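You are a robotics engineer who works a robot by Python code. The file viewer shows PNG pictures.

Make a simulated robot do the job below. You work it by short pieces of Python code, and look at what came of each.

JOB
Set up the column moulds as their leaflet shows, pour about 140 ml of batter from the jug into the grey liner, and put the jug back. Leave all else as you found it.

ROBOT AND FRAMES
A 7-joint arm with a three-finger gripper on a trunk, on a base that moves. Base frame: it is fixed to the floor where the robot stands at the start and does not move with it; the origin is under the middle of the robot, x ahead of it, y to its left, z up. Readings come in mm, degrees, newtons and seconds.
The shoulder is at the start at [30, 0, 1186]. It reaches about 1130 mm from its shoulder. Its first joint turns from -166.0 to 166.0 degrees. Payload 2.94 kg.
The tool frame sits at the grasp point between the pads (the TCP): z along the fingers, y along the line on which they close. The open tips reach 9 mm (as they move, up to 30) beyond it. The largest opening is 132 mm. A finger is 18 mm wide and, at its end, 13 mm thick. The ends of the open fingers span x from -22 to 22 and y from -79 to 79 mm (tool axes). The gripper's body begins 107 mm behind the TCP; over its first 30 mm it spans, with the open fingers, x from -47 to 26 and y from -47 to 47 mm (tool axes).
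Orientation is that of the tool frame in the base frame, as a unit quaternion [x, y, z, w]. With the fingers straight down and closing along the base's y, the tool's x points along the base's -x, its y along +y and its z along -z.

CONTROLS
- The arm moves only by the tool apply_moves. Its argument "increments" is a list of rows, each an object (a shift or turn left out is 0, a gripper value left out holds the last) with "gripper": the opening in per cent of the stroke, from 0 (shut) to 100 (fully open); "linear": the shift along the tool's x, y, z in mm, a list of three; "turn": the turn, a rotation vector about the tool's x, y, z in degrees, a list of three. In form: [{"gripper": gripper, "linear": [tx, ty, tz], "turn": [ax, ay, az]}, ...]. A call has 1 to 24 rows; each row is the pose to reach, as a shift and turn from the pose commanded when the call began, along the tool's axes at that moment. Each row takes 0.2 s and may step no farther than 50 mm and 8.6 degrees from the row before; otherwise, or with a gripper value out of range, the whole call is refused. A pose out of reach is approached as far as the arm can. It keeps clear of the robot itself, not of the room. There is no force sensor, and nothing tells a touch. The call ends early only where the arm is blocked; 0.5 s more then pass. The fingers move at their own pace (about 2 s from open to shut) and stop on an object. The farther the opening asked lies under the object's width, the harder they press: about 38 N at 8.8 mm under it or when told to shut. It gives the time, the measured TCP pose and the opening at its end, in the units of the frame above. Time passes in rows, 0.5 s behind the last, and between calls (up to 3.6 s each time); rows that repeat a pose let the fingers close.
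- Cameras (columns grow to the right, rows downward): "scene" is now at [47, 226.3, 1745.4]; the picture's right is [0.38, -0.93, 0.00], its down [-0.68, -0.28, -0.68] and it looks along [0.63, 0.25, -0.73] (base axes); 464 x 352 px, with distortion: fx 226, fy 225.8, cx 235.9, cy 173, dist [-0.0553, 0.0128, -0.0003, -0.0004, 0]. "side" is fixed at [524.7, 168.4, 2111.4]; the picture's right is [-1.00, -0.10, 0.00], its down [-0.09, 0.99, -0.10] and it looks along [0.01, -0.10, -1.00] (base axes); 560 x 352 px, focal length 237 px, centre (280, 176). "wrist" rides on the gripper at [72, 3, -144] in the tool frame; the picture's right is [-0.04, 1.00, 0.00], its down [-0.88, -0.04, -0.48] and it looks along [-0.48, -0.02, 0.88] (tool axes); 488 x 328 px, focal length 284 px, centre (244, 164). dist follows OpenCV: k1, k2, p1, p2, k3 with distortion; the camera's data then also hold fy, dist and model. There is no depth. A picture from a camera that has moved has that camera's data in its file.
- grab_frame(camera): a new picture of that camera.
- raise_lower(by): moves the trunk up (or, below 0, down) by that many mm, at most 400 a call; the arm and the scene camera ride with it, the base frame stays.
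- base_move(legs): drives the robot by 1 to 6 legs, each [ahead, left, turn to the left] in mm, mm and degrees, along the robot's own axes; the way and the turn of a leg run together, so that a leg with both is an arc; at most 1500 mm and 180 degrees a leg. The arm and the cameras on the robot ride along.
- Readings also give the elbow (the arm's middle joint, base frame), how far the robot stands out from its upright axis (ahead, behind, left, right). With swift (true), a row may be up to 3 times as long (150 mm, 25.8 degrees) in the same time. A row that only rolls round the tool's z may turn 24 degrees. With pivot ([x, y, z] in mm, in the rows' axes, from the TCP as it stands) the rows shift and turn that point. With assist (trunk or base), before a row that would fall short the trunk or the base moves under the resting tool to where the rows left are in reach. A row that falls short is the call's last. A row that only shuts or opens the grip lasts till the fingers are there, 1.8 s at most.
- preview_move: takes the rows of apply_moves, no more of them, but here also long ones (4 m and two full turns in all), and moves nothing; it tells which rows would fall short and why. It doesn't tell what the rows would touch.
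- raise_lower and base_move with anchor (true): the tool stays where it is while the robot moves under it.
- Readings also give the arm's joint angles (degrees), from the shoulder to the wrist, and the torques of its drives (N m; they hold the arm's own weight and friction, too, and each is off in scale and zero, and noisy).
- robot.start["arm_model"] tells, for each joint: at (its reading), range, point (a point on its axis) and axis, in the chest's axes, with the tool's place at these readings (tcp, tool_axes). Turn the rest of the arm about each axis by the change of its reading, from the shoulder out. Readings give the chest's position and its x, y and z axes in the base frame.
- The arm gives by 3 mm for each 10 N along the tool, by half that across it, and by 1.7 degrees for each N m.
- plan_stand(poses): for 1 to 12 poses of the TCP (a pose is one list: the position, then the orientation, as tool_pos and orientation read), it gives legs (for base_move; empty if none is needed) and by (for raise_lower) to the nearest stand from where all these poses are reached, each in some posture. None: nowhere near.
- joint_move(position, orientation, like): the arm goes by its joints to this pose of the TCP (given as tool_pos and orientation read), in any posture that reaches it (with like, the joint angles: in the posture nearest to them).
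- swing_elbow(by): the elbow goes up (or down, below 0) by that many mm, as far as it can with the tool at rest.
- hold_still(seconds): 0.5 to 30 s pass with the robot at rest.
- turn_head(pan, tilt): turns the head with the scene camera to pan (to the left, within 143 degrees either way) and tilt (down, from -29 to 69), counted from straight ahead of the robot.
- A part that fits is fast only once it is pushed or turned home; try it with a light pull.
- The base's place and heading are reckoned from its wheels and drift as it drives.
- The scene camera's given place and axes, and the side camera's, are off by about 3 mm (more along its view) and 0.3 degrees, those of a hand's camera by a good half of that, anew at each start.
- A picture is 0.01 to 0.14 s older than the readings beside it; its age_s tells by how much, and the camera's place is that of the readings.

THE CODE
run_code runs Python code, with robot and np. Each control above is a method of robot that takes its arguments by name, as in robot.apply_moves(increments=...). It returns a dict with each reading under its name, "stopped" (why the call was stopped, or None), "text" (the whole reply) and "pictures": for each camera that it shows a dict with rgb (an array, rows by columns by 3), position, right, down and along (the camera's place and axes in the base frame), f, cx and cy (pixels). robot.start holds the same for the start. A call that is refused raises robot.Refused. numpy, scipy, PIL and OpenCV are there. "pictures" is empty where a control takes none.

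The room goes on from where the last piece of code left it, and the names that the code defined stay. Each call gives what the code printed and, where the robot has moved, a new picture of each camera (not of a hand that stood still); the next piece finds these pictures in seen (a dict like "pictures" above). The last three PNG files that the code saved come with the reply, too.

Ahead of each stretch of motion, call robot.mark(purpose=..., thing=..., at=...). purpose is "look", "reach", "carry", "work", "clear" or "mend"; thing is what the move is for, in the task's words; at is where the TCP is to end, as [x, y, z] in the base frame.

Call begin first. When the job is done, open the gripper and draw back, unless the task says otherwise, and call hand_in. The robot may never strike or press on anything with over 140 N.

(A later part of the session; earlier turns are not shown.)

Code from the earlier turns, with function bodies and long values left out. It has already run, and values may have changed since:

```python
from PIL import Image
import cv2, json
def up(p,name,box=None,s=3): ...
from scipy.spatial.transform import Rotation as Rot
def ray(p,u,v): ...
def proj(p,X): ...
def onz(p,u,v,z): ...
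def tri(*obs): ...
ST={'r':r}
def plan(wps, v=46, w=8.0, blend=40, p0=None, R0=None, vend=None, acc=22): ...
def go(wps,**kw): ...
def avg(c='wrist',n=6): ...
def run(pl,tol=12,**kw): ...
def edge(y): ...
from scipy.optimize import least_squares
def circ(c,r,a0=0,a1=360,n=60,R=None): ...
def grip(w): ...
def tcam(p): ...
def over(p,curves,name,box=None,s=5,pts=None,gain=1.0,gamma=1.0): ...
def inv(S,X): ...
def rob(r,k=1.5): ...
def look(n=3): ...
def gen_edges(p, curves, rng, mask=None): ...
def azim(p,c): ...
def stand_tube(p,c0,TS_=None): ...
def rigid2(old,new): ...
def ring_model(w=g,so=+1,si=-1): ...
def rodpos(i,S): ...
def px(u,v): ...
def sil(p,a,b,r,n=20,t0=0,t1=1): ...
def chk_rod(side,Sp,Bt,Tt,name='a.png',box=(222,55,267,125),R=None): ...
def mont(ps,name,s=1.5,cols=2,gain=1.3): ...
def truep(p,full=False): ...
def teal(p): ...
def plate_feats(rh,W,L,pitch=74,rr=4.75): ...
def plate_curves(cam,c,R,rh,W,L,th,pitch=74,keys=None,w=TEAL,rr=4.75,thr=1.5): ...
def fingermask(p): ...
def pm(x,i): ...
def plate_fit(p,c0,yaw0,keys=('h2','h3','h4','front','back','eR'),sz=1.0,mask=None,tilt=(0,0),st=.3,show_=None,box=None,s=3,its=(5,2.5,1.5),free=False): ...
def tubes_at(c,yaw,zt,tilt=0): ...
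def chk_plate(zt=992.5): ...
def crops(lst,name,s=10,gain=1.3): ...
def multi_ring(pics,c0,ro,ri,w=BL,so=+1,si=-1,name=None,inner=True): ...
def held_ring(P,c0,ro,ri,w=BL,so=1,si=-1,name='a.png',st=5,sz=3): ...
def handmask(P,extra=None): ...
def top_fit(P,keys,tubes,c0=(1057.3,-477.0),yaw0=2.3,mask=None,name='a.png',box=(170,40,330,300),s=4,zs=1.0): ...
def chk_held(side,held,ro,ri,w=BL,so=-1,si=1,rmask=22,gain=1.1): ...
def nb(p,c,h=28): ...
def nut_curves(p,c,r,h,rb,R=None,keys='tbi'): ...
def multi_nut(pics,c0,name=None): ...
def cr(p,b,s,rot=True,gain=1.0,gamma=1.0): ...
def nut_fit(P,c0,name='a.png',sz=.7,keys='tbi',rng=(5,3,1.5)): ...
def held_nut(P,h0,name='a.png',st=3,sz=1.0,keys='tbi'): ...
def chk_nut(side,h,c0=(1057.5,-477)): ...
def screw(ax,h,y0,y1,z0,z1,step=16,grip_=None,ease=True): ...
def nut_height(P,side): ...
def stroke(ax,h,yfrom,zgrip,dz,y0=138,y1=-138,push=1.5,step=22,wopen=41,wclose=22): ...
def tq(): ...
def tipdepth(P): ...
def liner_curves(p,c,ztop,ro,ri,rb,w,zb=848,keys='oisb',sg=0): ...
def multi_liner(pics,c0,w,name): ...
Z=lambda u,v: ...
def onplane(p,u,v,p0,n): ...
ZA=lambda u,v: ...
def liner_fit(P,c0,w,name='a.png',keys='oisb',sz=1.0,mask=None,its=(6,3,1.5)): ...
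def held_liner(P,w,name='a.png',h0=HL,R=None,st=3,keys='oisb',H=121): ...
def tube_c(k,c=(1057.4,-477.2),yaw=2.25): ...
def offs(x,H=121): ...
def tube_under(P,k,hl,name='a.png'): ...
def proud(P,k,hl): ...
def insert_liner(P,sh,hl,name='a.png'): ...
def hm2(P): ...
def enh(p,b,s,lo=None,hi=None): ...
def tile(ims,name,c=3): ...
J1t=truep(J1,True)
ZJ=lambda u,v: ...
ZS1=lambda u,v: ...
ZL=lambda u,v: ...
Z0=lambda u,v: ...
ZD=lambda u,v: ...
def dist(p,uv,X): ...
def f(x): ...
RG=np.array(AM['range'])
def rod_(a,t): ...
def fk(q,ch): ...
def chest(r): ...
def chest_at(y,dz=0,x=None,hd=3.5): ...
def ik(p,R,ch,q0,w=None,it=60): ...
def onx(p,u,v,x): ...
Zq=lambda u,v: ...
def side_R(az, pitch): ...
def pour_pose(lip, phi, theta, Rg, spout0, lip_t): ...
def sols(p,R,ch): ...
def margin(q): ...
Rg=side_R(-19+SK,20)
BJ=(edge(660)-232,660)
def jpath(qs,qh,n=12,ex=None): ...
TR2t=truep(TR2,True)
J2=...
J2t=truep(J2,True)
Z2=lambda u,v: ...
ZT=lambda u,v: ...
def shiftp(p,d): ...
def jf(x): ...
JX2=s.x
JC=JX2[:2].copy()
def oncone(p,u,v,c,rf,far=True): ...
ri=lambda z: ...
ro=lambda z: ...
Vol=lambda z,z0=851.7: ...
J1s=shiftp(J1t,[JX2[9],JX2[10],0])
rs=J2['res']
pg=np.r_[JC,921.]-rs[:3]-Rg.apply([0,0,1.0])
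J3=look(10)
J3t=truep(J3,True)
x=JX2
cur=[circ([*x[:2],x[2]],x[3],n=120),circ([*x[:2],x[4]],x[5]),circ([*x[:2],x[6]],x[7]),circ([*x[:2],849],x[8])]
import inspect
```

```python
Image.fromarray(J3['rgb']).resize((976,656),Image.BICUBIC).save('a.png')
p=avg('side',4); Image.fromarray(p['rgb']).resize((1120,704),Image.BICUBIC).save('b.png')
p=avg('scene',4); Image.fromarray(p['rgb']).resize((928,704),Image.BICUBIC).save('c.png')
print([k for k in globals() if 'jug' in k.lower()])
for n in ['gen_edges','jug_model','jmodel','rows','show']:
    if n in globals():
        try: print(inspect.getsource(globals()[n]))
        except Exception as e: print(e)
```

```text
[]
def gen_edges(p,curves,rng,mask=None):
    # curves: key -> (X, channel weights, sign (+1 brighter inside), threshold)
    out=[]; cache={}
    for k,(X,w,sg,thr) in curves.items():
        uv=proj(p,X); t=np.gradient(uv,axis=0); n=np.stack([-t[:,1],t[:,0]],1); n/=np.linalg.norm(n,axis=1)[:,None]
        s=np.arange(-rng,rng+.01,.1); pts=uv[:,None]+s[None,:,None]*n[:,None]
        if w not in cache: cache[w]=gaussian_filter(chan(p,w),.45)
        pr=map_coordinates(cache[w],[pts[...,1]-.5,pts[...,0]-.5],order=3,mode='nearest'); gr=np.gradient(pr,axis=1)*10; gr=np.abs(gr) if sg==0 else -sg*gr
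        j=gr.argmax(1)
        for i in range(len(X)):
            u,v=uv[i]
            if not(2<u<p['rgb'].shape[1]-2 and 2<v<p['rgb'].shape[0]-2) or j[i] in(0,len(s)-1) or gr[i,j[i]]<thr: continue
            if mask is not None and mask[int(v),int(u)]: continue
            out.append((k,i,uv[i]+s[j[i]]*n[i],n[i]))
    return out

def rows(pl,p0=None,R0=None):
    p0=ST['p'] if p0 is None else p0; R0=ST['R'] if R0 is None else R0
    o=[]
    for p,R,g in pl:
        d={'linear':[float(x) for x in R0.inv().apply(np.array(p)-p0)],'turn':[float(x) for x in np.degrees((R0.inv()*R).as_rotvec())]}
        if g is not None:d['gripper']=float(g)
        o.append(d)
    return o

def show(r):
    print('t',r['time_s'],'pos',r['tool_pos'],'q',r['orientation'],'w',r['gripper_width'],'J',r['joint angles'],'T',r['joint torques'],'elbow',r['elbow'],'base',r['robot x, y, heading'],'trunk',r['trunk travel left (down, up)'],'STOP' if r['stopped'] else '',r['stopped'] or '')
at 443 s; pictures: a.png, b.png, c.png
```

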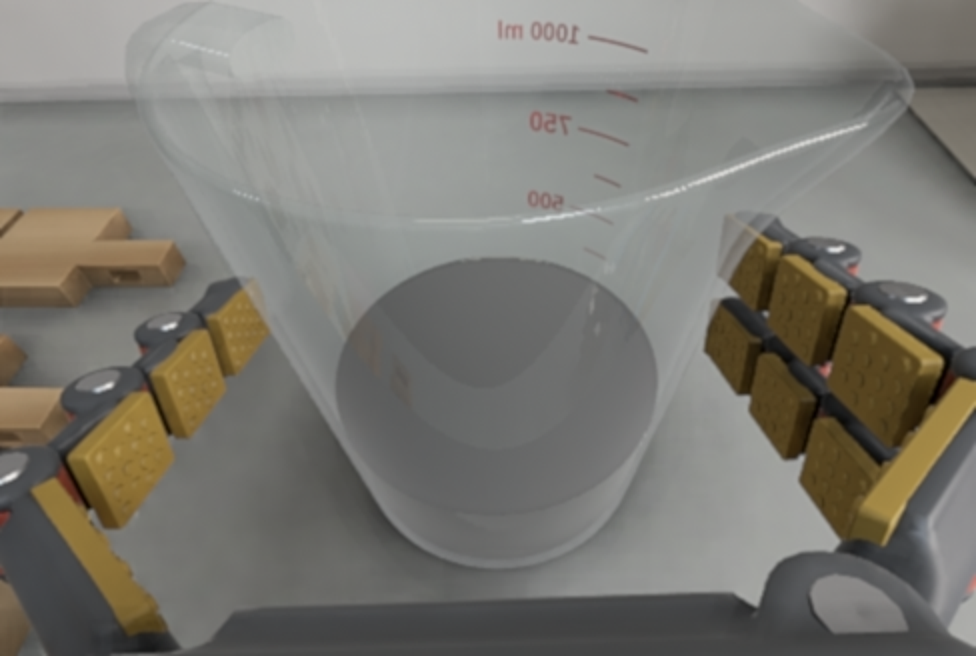

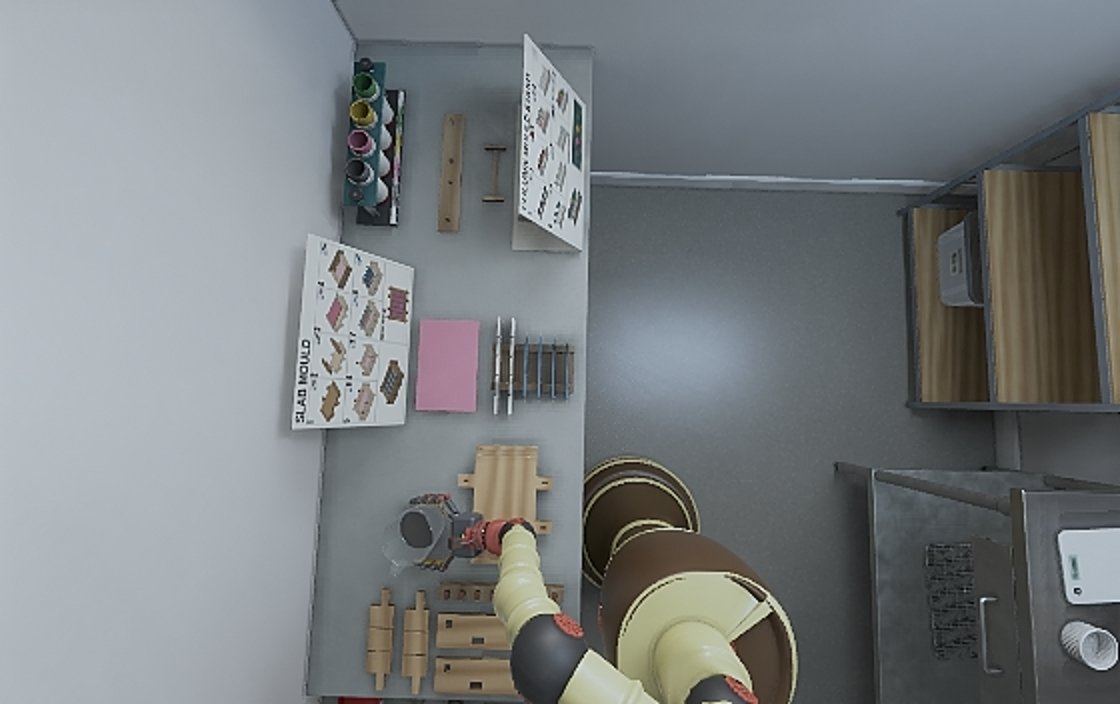

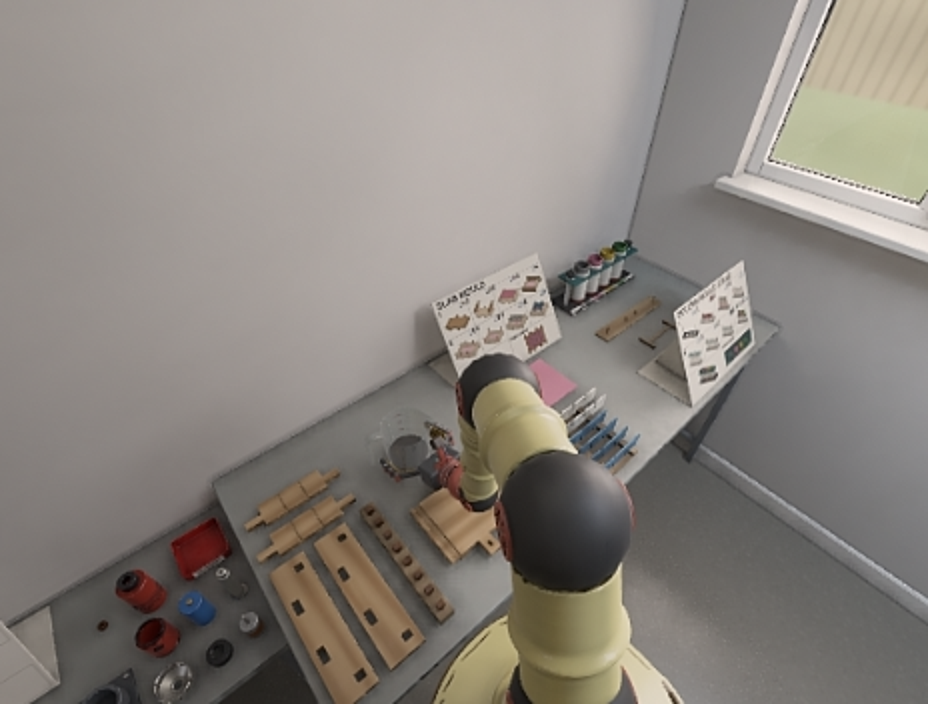

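```python
robot.mark(purpose='reach',thing='jug',at=[float(x) for x in ST['p']])
r=run(grip(97)+grip(97),tol=22)
J4=look(4); print(J4['res'])
Image.fromarray(J4['rgb']).resize((976,656),Image.BICUBIC).save('a.png')
```

```text
t 444.4 pos [844.2, 493.2, 919.5] q [0.819, 0.041, 0.572, -0.031] w 113.6 J [30.1, 28.4, 70.1, 74.1, 145.9, 63.9, 4.7] T [-3.27, -26.24, -17.78, -7.24, 0.41, 2.5, -0.12] elbow [502.2, 509.8, 1419.4] base [190.2, 653.6, 3.5] trunk [-360.0, 180.0]  
res cam [ 0.02 -2.58  0.66  0.32  0.09 -0.19] tool [-1.68 -1.63 -1.39  0.21  0.15 -0.11] mean [ 3.49  1.67 -0.14  0.16 -0.06  0.26]
[-0.83 -2.11 -0.37  0.26  0.12 -0.15]
at 444 s; pictures: scene, wrist, side, a.png
```

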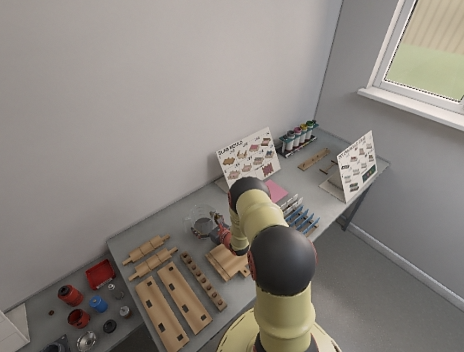

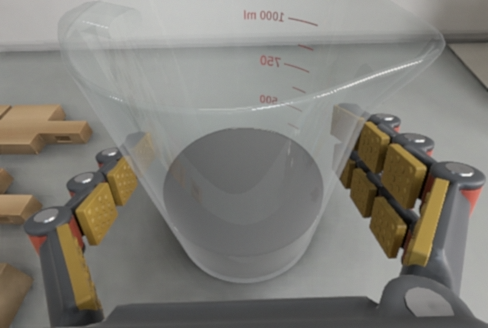

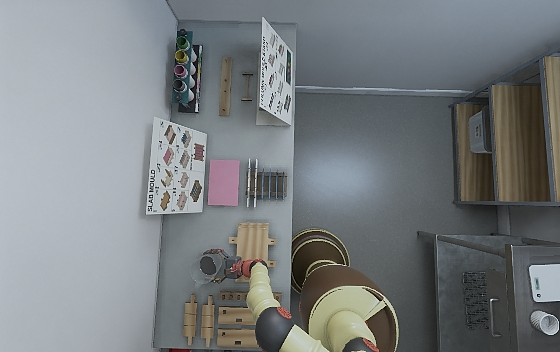

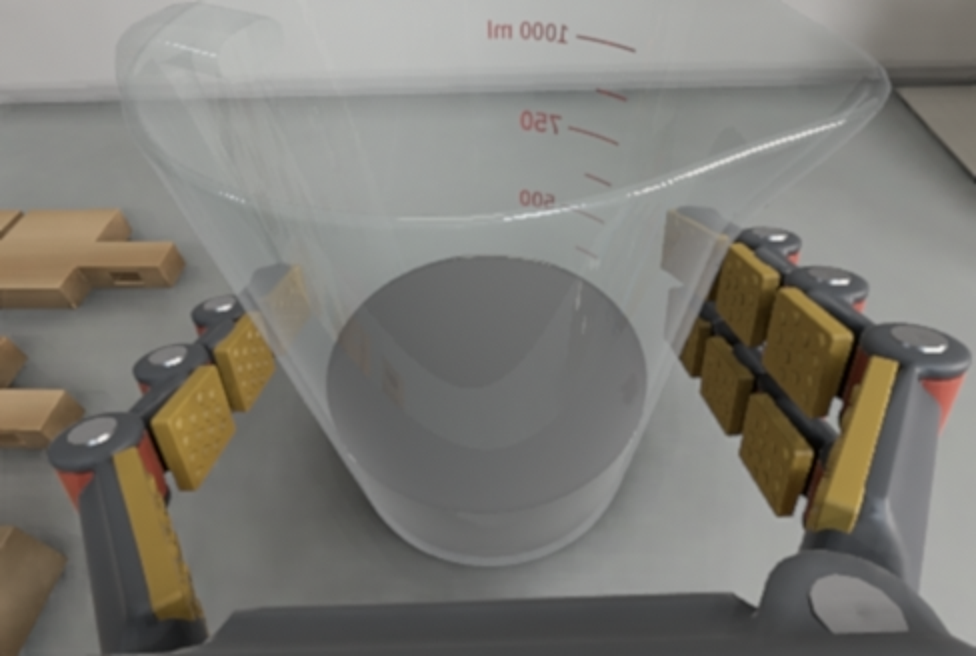

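```python
import types
fs=[k for k,v in globals().items() if isinstance(v,types.FunctionType)]
print(fs[-30:])
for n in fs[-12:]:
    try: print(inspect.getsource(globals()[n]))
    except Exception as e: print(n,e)
a=enh(J4,(300,85,440,225),6); b=enh(J4,(70,105,210,245),6)
im=Image.new('RGB',(1680,840)); im.paste(b,(0,0)); im.paste(a,(840,0)); im.save('a.png')
```

```text
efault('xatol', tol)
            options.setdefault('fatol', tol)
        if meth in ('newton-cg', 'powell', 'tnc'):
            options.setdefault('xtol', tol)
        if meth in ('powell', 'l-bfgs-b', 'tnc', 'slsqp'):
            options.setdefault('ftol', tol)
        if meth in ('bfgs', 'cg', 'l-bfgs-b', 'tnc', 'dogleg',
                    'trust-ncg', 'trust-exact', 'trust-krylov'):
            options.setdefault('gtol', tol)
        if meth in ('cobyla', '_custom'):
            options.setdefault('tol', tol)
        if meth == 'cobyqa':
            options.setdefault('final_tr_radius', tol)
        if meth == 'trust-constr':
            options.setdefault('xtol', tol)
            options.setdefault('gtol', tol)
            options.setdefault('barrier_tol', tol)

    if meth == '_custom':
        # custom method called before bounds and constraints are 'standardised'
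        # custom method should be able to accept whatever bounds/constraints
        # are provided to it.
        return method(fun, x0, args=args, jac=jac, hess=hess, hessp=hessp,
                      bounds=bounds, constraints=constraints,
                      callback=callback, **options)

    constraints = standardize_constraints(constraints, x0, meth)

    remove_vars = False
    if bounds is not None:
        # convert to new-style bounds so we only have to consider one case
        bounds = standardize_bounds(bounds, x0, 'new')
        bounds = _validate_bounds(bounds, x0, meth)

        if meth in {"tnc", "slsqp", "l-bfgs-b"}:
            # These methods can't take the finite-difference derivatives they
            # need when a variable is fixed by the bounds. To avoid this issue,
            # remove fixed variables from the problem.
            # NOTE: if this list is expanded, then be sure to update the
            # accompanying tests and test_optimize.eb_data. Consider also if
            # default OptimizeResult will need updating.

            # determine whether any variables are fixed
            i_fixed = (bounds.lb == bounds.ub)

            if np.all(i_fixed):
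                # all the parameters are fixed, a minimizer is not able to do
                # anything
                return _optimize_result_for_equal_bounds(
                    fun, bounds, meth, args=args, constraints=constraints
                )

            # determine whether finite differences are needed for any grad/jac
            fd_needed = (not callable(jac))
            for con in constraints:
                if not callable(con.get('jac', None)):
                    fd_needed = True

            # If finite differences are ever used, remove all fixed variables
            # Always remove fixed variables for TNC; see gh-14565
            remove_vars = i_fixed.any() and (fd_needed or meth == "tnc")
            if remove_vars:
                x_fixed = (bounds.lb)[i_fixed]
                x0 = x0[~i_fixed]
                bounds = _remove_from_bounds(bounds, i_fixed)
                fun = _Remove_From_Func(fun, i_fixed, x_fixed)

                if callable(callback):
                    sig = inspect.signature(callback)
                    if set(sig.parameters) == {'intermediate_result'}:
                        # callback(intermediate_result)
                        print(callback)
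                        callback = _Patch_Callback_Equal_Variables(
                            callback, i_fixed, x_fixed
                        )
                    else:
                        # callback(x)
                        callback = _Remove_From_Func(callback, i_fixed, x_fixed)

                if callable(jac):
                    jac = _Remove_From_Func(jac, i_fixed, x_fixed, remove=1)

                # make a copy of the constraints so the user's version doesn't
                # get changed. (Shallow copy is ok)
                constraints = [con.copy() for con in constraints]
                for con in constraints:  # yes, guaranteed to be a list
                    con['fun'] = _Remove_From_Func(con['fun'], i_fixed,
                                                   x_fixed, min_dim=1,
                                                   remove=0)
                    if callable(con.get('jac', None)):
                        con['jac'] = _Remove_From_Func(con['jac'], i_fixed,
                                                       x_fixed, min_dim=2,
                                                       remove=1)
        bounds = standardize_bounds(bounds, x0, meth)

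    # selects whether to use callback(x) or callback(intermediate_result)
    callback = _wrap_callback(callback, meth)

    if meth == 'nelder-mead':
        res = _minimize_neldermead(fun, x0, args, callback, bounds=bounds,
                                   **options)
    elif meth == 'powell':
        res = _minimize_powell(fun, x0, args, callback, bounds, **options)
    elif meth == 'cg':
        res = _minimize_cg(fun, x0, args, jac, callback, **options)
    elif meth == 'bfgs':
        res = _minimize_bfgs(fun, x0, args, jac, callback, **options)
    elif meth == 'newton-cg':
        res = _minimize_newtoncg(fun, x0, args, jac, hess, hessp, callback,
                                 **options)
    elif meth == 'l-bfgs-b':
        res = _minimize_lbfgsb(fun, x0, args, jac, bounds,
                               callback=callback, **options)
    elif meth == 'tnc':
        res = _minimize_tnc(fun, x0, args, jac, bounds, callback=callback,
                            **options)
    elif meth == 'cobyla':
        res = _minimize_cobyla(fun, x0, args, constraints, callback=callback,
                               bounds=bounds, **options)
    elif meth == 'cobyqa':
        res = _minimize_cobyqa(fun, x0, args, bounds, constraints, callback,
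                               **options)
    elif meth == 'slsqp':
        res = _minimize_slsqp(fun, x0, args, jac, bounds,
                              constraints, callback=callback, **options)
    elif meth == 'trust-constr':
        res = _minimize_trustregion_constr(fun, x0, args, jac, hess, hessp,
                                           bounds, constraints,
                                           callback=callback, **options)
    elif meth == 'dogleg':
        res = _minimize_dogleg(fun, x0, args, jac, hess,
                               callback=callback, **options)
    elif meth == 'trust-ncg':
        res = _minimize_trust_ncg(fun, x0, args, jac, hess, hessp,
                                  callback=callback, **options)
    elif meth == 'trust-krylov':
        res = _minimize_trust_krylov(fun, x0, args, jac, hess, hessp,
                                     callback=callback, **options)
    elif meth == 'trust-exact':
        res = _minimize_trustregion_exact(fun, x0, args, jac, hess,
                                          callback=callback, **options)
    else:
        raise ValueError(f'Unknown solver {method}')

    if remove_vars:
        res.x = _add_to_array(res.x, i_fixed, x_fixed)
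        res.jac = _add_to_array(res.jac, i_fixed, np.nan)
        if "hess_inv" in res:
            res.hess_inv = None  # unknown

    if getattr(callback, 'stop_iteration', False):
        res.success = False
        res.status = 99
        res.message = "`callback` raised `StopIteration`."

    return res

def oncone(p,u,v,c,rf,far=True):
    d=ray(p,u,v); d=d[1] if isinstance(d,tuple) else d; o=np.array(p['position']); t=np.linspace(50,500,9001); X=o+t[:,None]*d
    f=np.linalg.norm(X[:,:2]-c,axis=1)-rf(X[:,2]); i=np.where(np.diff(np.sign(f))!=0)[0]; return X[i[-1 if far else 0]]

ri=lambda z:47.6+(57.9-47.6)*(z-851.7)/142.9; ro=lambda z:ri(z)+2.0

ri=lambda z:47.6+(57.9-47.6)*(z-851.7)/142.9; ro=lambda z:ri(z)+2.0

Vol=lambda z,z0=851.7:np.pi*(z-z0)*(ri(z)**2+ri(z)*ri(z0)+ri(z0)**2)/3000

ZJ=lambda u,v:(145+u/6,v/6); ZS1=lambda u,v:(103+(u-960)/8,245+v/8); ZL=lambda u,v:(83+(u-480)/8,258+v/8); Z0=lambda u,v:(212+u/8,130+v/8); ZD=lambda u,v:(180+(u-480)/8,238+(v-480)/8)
at 444 s; pictures: a.png
```

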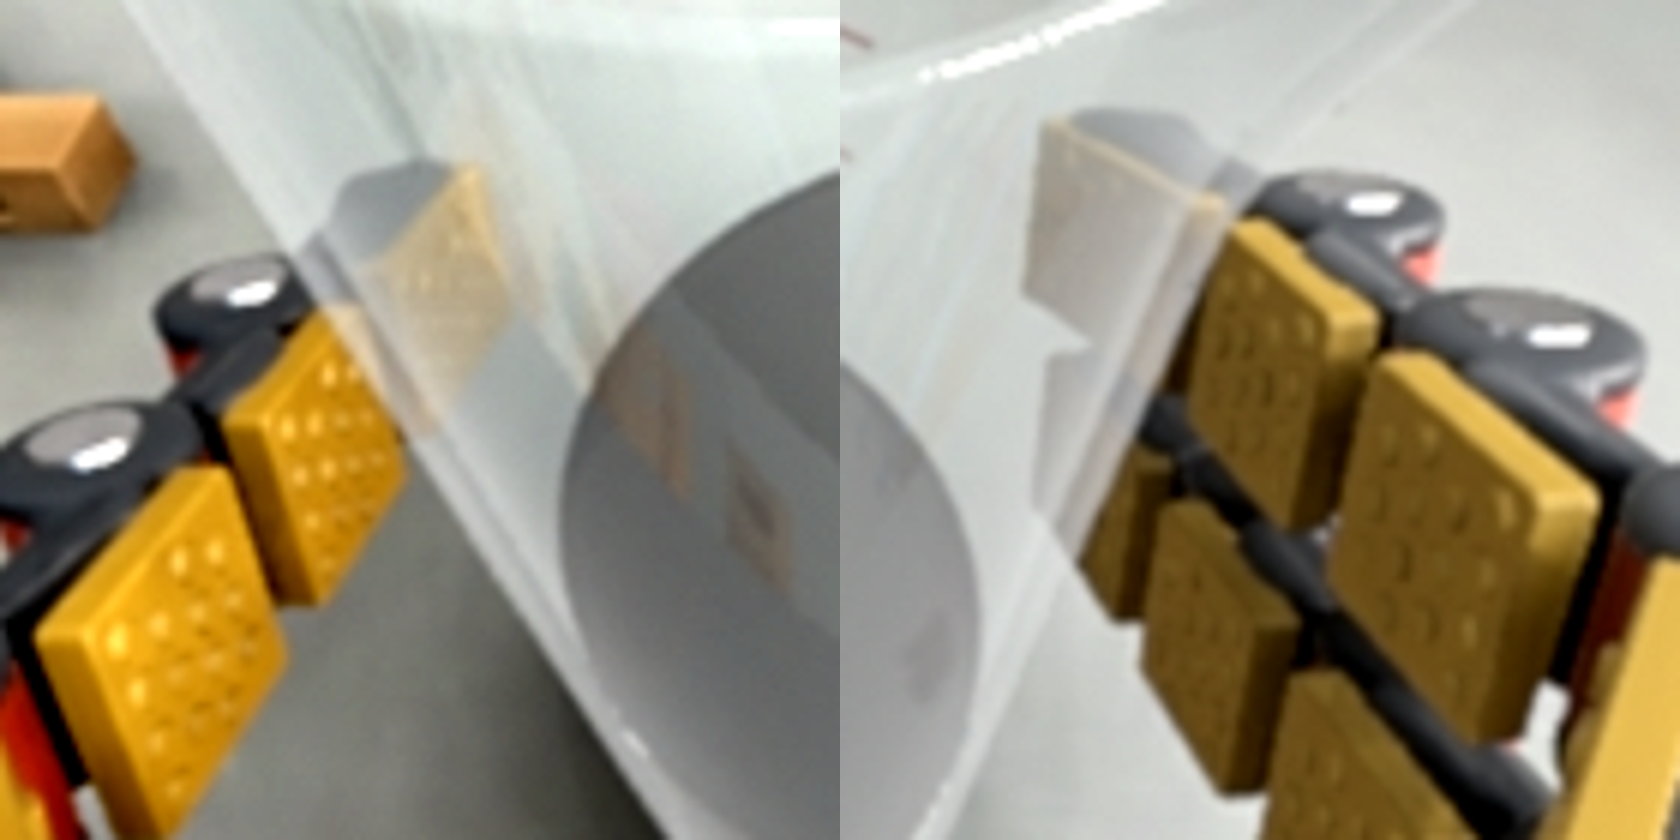

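```python
robot.mark(purpose='carry',thing='jug',at=[float(pg[0]),float(pg[1]),1170.])
r=go([(pg+[0,0,30],Rg)],v=14,acc=7)
J5=look(4); print(J5['res'])
Image.fromarray(J5['rgb']).resize((976,656),Image.BICUBIC).save('a.png')
```

```text
t 446.3 pos [845.2, 493.7, 950.9] q [0.818, 0.042, 0.572, -0.031] w 113.6 J [30.0, 23.4, 69.6, 78.1, 145.6, 62.6, 5.5] T [-3.53, -29.55, -21.18, -8.68, 0.19, 3.79, -0.16] elbow [497.3, 515.3, 1447.7] base [190.2, 653.6, 3.5] trunk [-360.0, 180.0]  
res cam [ 0.16 -1.03  2.5   0.19  0.06 -0.04] tool [-0.68 -1.13  0.01  0.15  0.08 -0.01] mean [ 1.93  0.66  0.35  0.14 -0.04  0.17]
[-0.26 -1.08  1.25  0.17  0.07 -0.03]
at 446 s; pictures: scene, wrist, side, a.png
```

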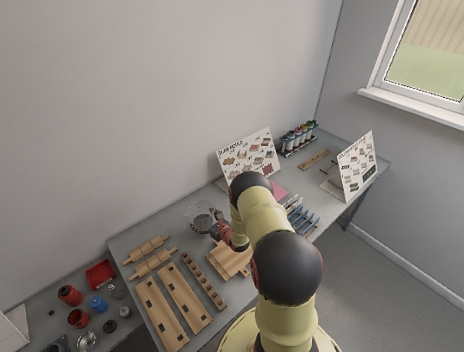

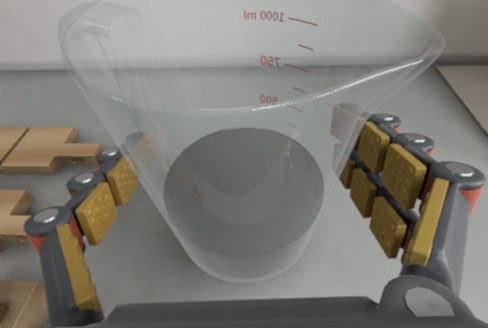

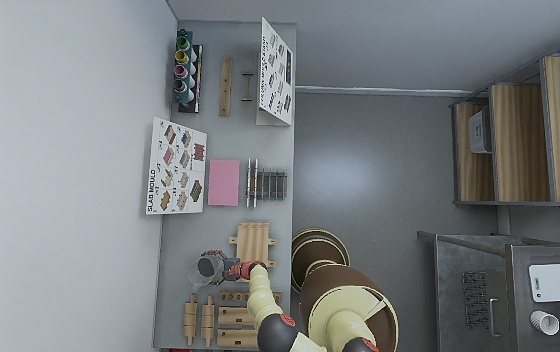

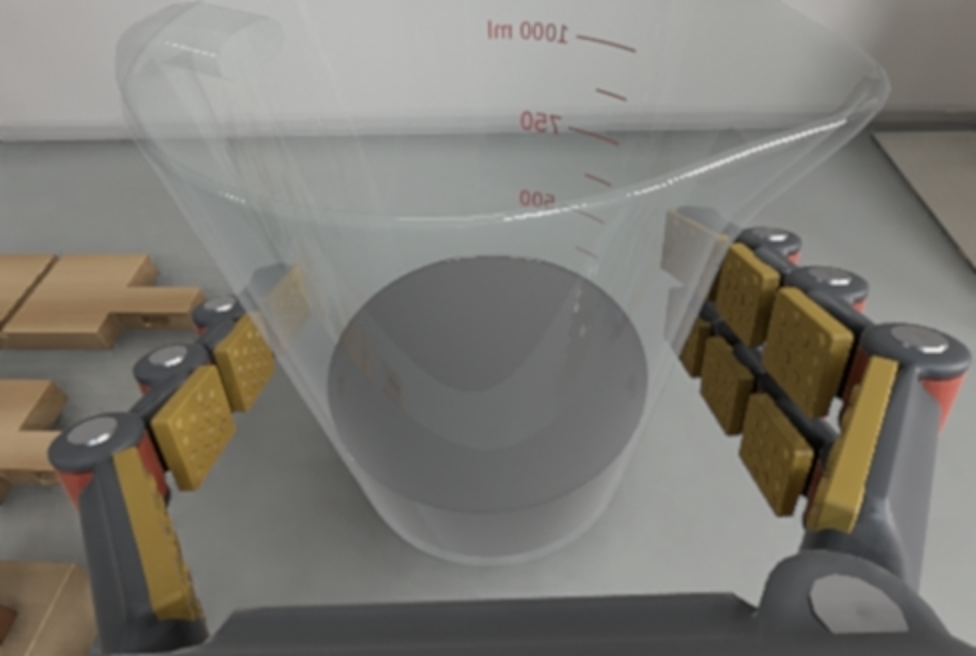

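```python
J3t_=J3t
print(J3t['tp'],J3t['tR'].as_quat(), J3['res'])
# jug frame: origin at the bottom centre, axes as base at the original pose
O=np.array([JC[0],JC[1],848.])
def jug_curves(x,base,level=None):
    # base=(t,R): pose of the jug frame; x: 6 dof change (shift, rotvec deg about the body centre)
    t,R=base; D=Rot.from_rotvec(np.radians(x[3:6])); c=np.array([0,0,73.])
    T=lambda X:R.apply(D.apply(np.atleast_2d(X)-c)+c+x[:3])+t
    return T
def jdraw(T):
    cs=[T(circ([0,0,146.6],58.8,85,215,50)),T(circ([0,0,3.7],49.9,95,275,50)),T(circ([0,0,892.8-848],50.8,0,360,70))]
    return cs
T0=jug_curves(np.zeros(6),(O,Rot.identity()))
over(J3t,jdraw(T0),'a.png',None,3)
# red marks
def redmask(p):
    a=p['rgb'].astype(float); return a[...,0]-(a[...,1]+a[...,2])/2
a=redmask(J3);b=redmask(J5)
im=np.clip(np.hstack([a[:150,220:350],b[:150,220:350]])*8,0,255).astype(np.uint8)
Image.fromarray(im).resize((260*5,150*5),Image.BICUBIC).save('b.png')
```

```text
[845.39 494.26 920.78] [ 0.82  0.04  0.57 -0.03] [-0.49 -0.57 -0.11  0.22 -0.02 -0.02]
at 446 s; pictures: a.png, b.png
```

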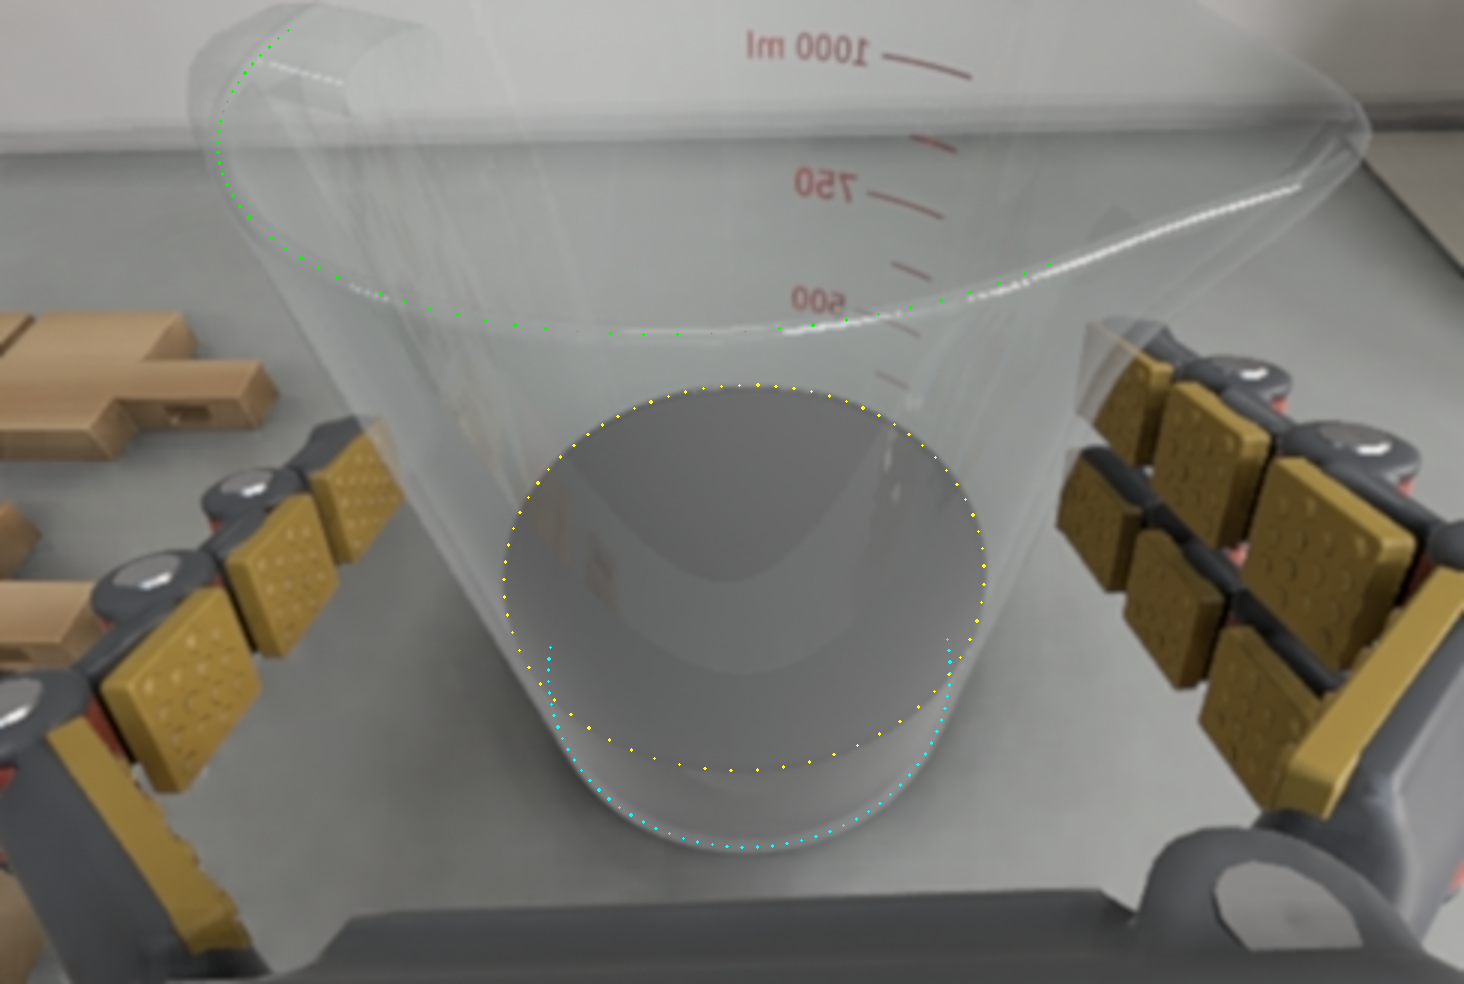

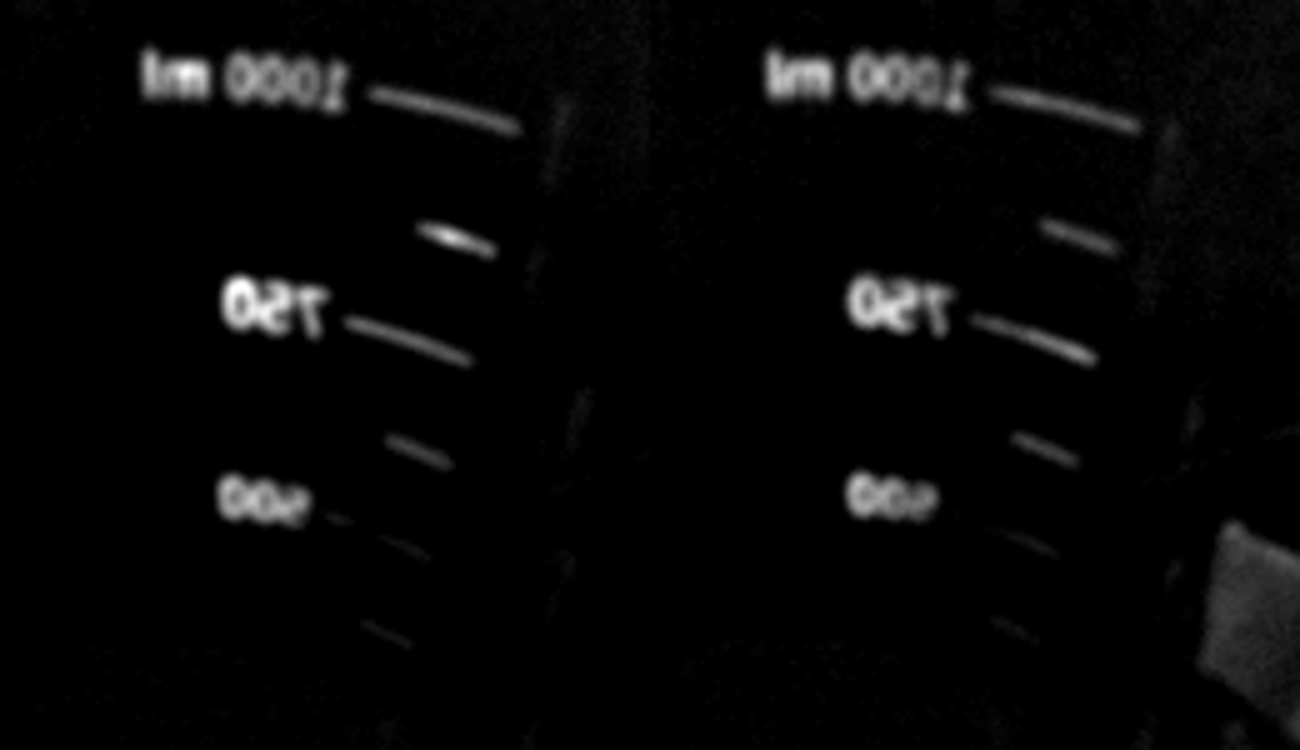

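```python
def track(A,B,u,v,hw,hh,rng=10,f=redmask):
    a=f(A).astype(np.float32); b=f(B).astype(np.float32); s=8
    a=cv2.resize(a,None,fx=s,fy=s,interpolation=cv2.INTER_CUBIC); b=cv2.resize(b,None,fx=s,fy=s,interpolation=cv2.INTER_CUBIC)
    t=a[int((v-hh)*s):int((v+hh)*s),int((u-hw)*s):int((u+hw)*s)]
    v0=max(int((v-hh-rng)*s),0); u0=max(int((u-hw-rng)*s),0)
    S=b[v0:int((v+hh+rng)*s),u0:int((u+hw+rng)*s)]
    m=cv2.matchTemplate(S,t,cv2.TM_CCOEFF_NORMED); j=np.unravel_index(m.argmax(),m.shape)
    return np.array([(u0+j[1])/s+hw,(v0+j[0])/s+hh]),m.max()
MK=[(256,15,10,8),(278,16,14,8),(309,22,18,7),(311,48,11,6),(275,61,13,8),(302,68,15,7),(304,90,10,6),(273,100,12,7)]
MX=np.array([oncone(J3t,u,v,JC,ro)-O for u,v,_,_ in MK]); print(MX)
def jfit(P,x0=np.zeros(6),base=None,ref=J3,MK=MK,extra=True):
    tr=[track(ref,P,*m) for m in MK]; U=np.array([t[0] for t in tr]); print([round(float(t[1]),2) for t in tr]); return U
U5=jfit(J5); print(U5-np.array(MK)[:,:2])
# jug frame in tool axes at J3
jR0=J3t['tR'].inv(); jt0=jR0.apply(O-J3t['tp'])
def edges_model(T,p,zl=892.8):
    W=(1/3,1/3,1/3)
    return {'lev':(T(circ([0,0,zl-848],50.83,-95,95,50)),W,0,2)}
P5=tcam(J5); P3=tcam(J3)
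def sil_pts(T,p,z0=10,z1=135,n=25):
    out=[]
    Tm=T(np.array([[0,0,0],[1,0,0],[0,1,0],[0,0,1.]])); Rm=(Tm[1:]-Tm[0]).T; c=Rm.T@(p['position']-Tm[0])
    k=10.3/142.9; D=np.hypot(c[0],c[1]); a0=np.arctan2(c[1],c[0]); rc=ro(c[2]+848); da=np.arccos(rc/D)
    z=np.linspace(z0,z1,n)
    return [T(np.stack([ro(z+848)*np.cos(a0+s*da),ro(z+848)*np.sin(a0+s*da),z],1)) for s in(1,-1)]
T=jug_curves(np.zeros(6),(jt0,jR0))
over(P3,jdraw(T)+sil_pts(T,P3),'a.png',None,3)
```

```text
[[ 58.15  -3.08 123.94]
 [ 56.15 -15.56 124.05]
 [ 48.49 -32.26 123.77]
 [ 45.49 -34.83 110.79]
 [ 54.38 -14.91  97.98]
 [ 46.86 -31.29  97.62]
 [ 43.85 -33.85  84.19]
 [ 52.36 -14.63  70.04]]
[0.97, 0.98, 0.98, 0.95, 0.98, 0.95, 0.98, 0.98]
[[-5.25  0.  ]
 [-5.5  -0.12]
 [-5.75 -0.25]
 [-5.75 -0.5 ]
 [-4.88 -0.12]
 [-4.38 -0.25]
 [-4.75 -0.5 ]
 [-4.38 -0.62]]
at 446 s; pictures: a.png
```

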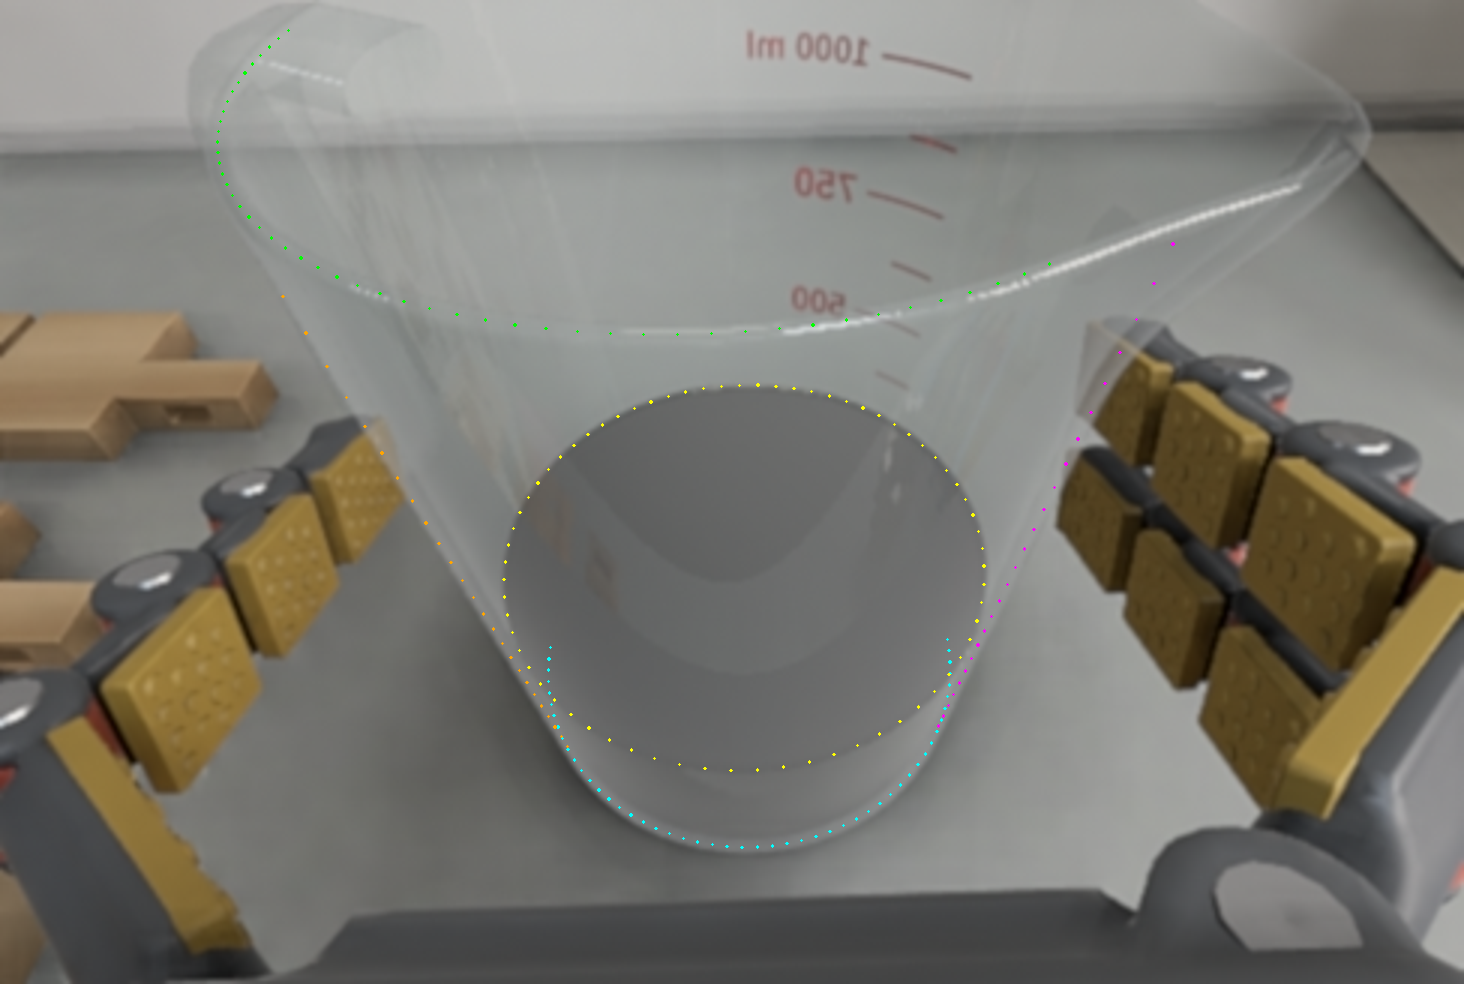

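```python
W3=(1/3,1/3,1/3)
def jug_edges(T,p,zl):
    s=sil_pts(T,p,8,110,30)
    return {'lev':(T(circ([0,0,zl-848],50.83,-110,110,50)),W3,0,3),'s0':(s[0],W3,0,1.5),'s1':(s[1],W3,0,1.5),'bot':(T(circ([0,0,1.5],49.8,120,250,40)),W3,0,1.5)}
def inhand(P,U,x0,zl=892.8,use=('lev','s0','s1','bot'),wm=2.):
    p=tcam(P); x=np.array(x0,float)
    for rng in(3,2,1.5):
        T=jug_curves(x,(jt0,jR0)); C={k:v for k,v in jug_edges(T,p,zl).items() if k in use}; E=gen_edges(p,C,rng)
        Ue=np.array([e[2] for e in E]); N=np.array([e[3] for e in E])
        def f(x):
            T=jug_curves(x,(jt0,jR0)); C=jug_edges(T,p,zl); X=np.array([C[k][0][j] for k,j,_,_ in E])
            return np.r_[(x-x0)/5,rob(np.sum((proj(p,X)-Ue)*N,1)/.7,rng/2),wm*(proj(p,T(MX))-U).ravel()]
        so=least_squares(f,x); x=so.x
    print(x,np.sqrt(np.diag(np.linalg.inv(so.jac.T@so.jac))),len(E)); return x
x3=inhand(J3,np.array(MK,float)[:,:2],np.zeros(6))
x5=inhand(J5,U5,np.array([0,3.5,0,0,0,0.]))
T=jug_curves(x5-x3,(jt0,jR0))
tip=np.array([70.7*np.cos(np.radians(-109.5)),70.7*np.sin(np.radians(-109.5)),145.5])
over(P5,jdraw(T)+sil_pts(T,P5)+[T(tip)],'a.png',None,3)
T3=jug_curves(np.zeros(6),(jt0,jR0)); print(proj(P3,T3(tip)),proj(P5,T(tip)))
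im=Image.new('RGB',(1600,800)); im.paste(enh(J3,(380,0,480,100),8),(0,0)); im.paste(enh(J5,(380,0,480,100),8),(800,0)); im.save('b.png')
```

```text
[-1.24 -0.32  0.62  0.26 -0.19  0.58] [0.09 0.06 0.13 0.09 0.11 0.15] 147
[-0.72  2.61  0.36  0.18 -0.44  0.58] [0.09 0.06 0.13 0.08 0.11 0.15] 149
[[448.04  46.31]] [[436.81  46.83]]
at 446 s; pictures: a.png, b.png
```

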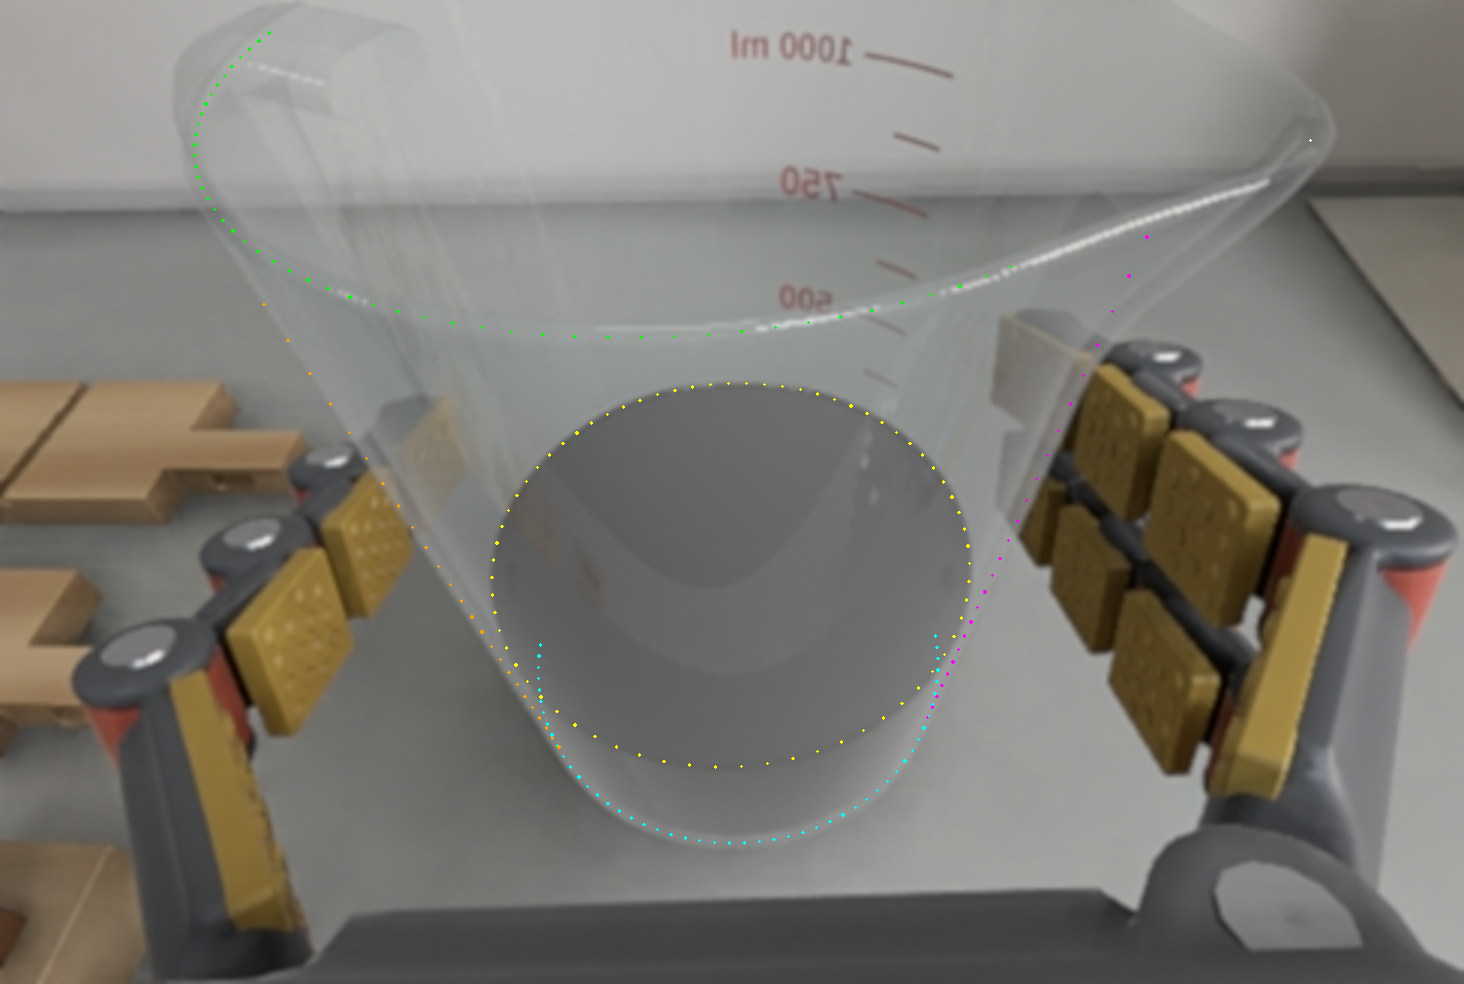

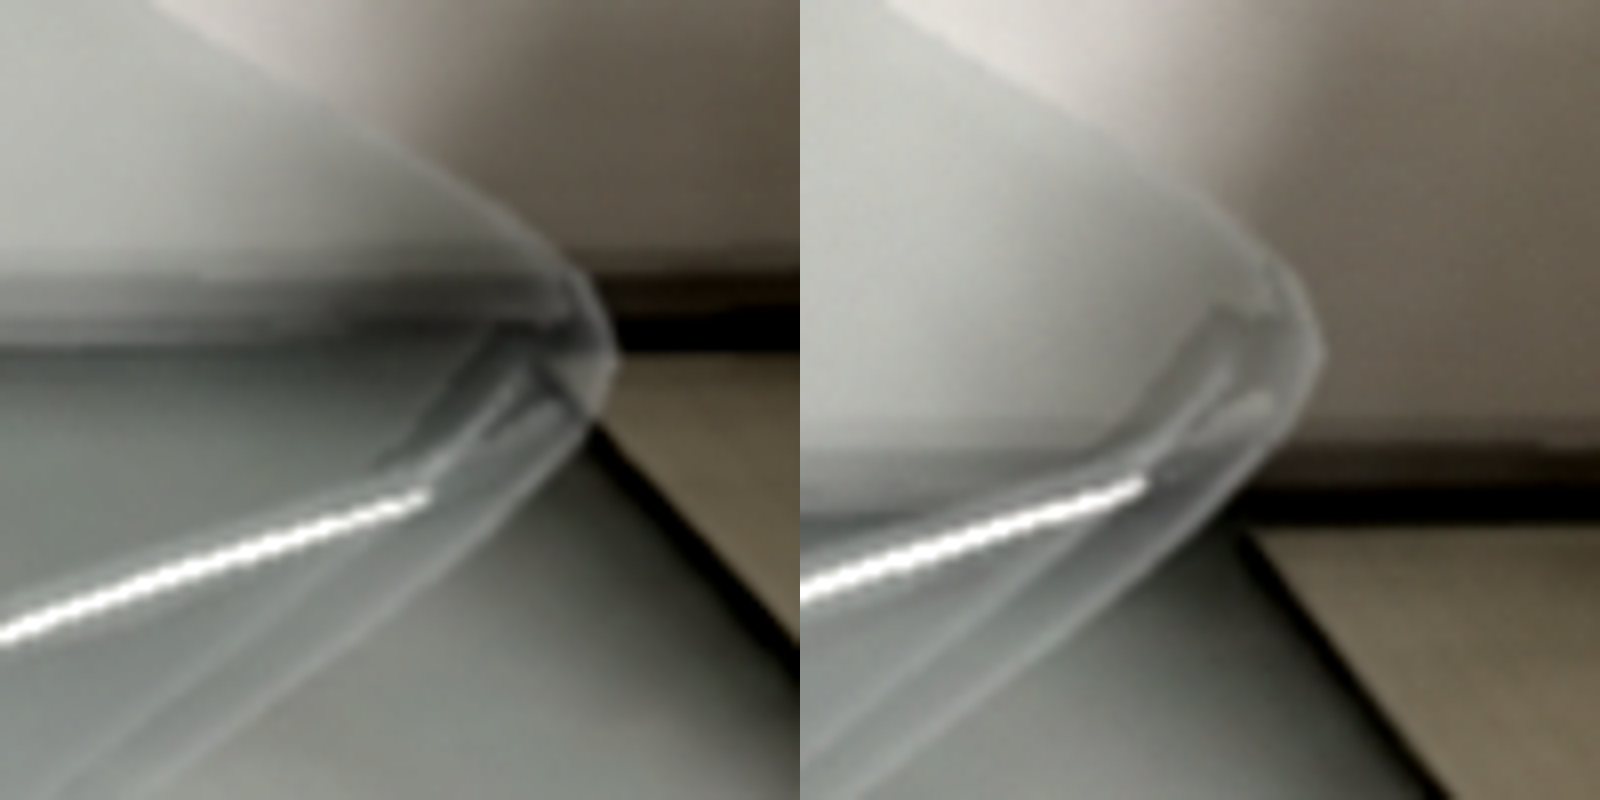

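```python
XJ=x5-x3; TJ=jug_curves(XJ,(jt0,jR0))
for z in(992.5,993.5,994.6):
    X=onz(J3t,457.5,44.5,z)-O; print(z,X,np.hypot(*X[:2]),np.degrees(np.arctan2(X[1],X[0])))
print([ (j['range']) for j in robot.start['arm_model']['joints']] if 'joints' in robot.start['arm_model'] else robot.start['arm_model'].keys())
print(BJ)
```

```text
992.5 [-20.37 -71.07 144.5 ] 73.92622730573162 -105.99167455804724
993.5 [-22.44 -69.78 145.5 ] 73.3040787050763 -107.82662572101944
994.6 [-24.72 -68.38 146.6 ] 72.70805510046887 -109.87897770682652
dict_keys(['at', 'range', 'point', 'axis', 'slides', 'tcp', 'tool_axes'])
(np.float64(191.59765988261137), 660)
at 446 s; pictures: none, as the robot has not moved
```

```python
SP0=-108.
lipj=lambda r,z=145.6:np.array([r*np.cos(np.radians(SP0)),r*np.sin(np.radians(SP0)),z])
lip_t=TJ(lipj(72.3))[0]; print('lip_t',lip_t, RG)
qn=np.array(ST['r']['joint angles'])
def simpath(poses,ch,q0):
    q=np.array(q0,float); out=[]
    for p,R in poses:
        q,e=ik(p,R,ch,q); out.append((q.copy(),e,fk(q,ch)[2]))
    return out
LC=np.array([1061,-360,1013.])
for by in(-230,-280,-330):
  for phi in(-58,-68):
    ch=chest_at(by); d=np.array([edge(by)-212-190.2,by-653.6,0])
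    u=np.array([np.cos(np.radians(phi)),np.sin(np.radians(phi)),0])
    w=[(pg+d+[0,0,245],Rg),pour_pose(LC-10*u+[0,0,215],phi,0,Rg,SP0,lip_t),pour_pose(LC-10*u+[0,0,110],phi,35,Rg,SP0,lip_t),pour_pose(LC-10*u+[0,0,25],phi,60,Rg,SP0,lip_t),pour_pose(LC-10*u+[0,0,20],phi,80,Rg,SP0,lip_t)]
    pl=plan(w,p0=pg+d+[0,0,30],R0=Rg,v=20,w=3)
    o=simpath([(a,b) for a,b,_ in pl],ch,qn)
    print(by,phi,'minmargin',round(min(margin(a[0]) for a in o),1),'maxerr',round(max(a[1] for a in o),2),'end',o[-1][0].round(0),'elbow',o[-1][2][3].round(0),'wrist',o[-1][2][5].round(0),'tcp',w[-1][0].round(0))
```

```text
lip_t [ 59.34  63.75 -49.91] [[-164.  164.]
 [ -84.  118.]
 [ -26.   95.]
 [   2.  147.]
 [-164.  164.]
 [-115.  115.]
 [-172.  172.]]
-230 -58 minmargin 11.5 maxerr 0.0 end [ 29.  58.  35.  63. 105. 103.  96.] elbow [ 684. -409. 1363.] wrist [ 872. -495. 1003.] tcp [1010. -281. 1088.]
-230 -68 minmargin 14.7 maxerr 0.0 end [ 26.  53.  40.  66. 115. 100.  91.] elbow [ 681. -390. 1375.] wrist [ 852. -460. 1003.] tcp [1024. -274. 1088.]
-280 -58 minmargin 12.4 maxerr 0.0 end [ 24.  55.  38.  66. 108. 103.  93.] elbow [ 694. -429. 1372.] wrist [ 872. -495. 1003.] tcp [1010. -281. 1088.]
-280 -68 minmargin 15.1 maxerr 0.0 end [ 22.  51.  43.  68. 119. 100.  88.] elbow [ 690. -408. 1382.] wrist [ 852. -460. 1003.] tcp [1024. -274. 1088.]
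-330 -58 minmargin 13.2 maxerr 0.0 end [ 20.  53.  40.  67. 112. 102.  91.] elbow [ 702. -447. 1379.] wrist [ 872. -495. 1003.] tcp [1010. -281. 1088.]
-330 -68 minmargin 15.5 maxerr 0.0 end [ 17.  49.  45.  69. 123. 100.  86.] elbow [ 697. -425. 1387.] wrist [ 852. -460. 1003.] tcp [1024. -274. 1088.]
at 446 s; pictures: none, as the robot has not moved
```

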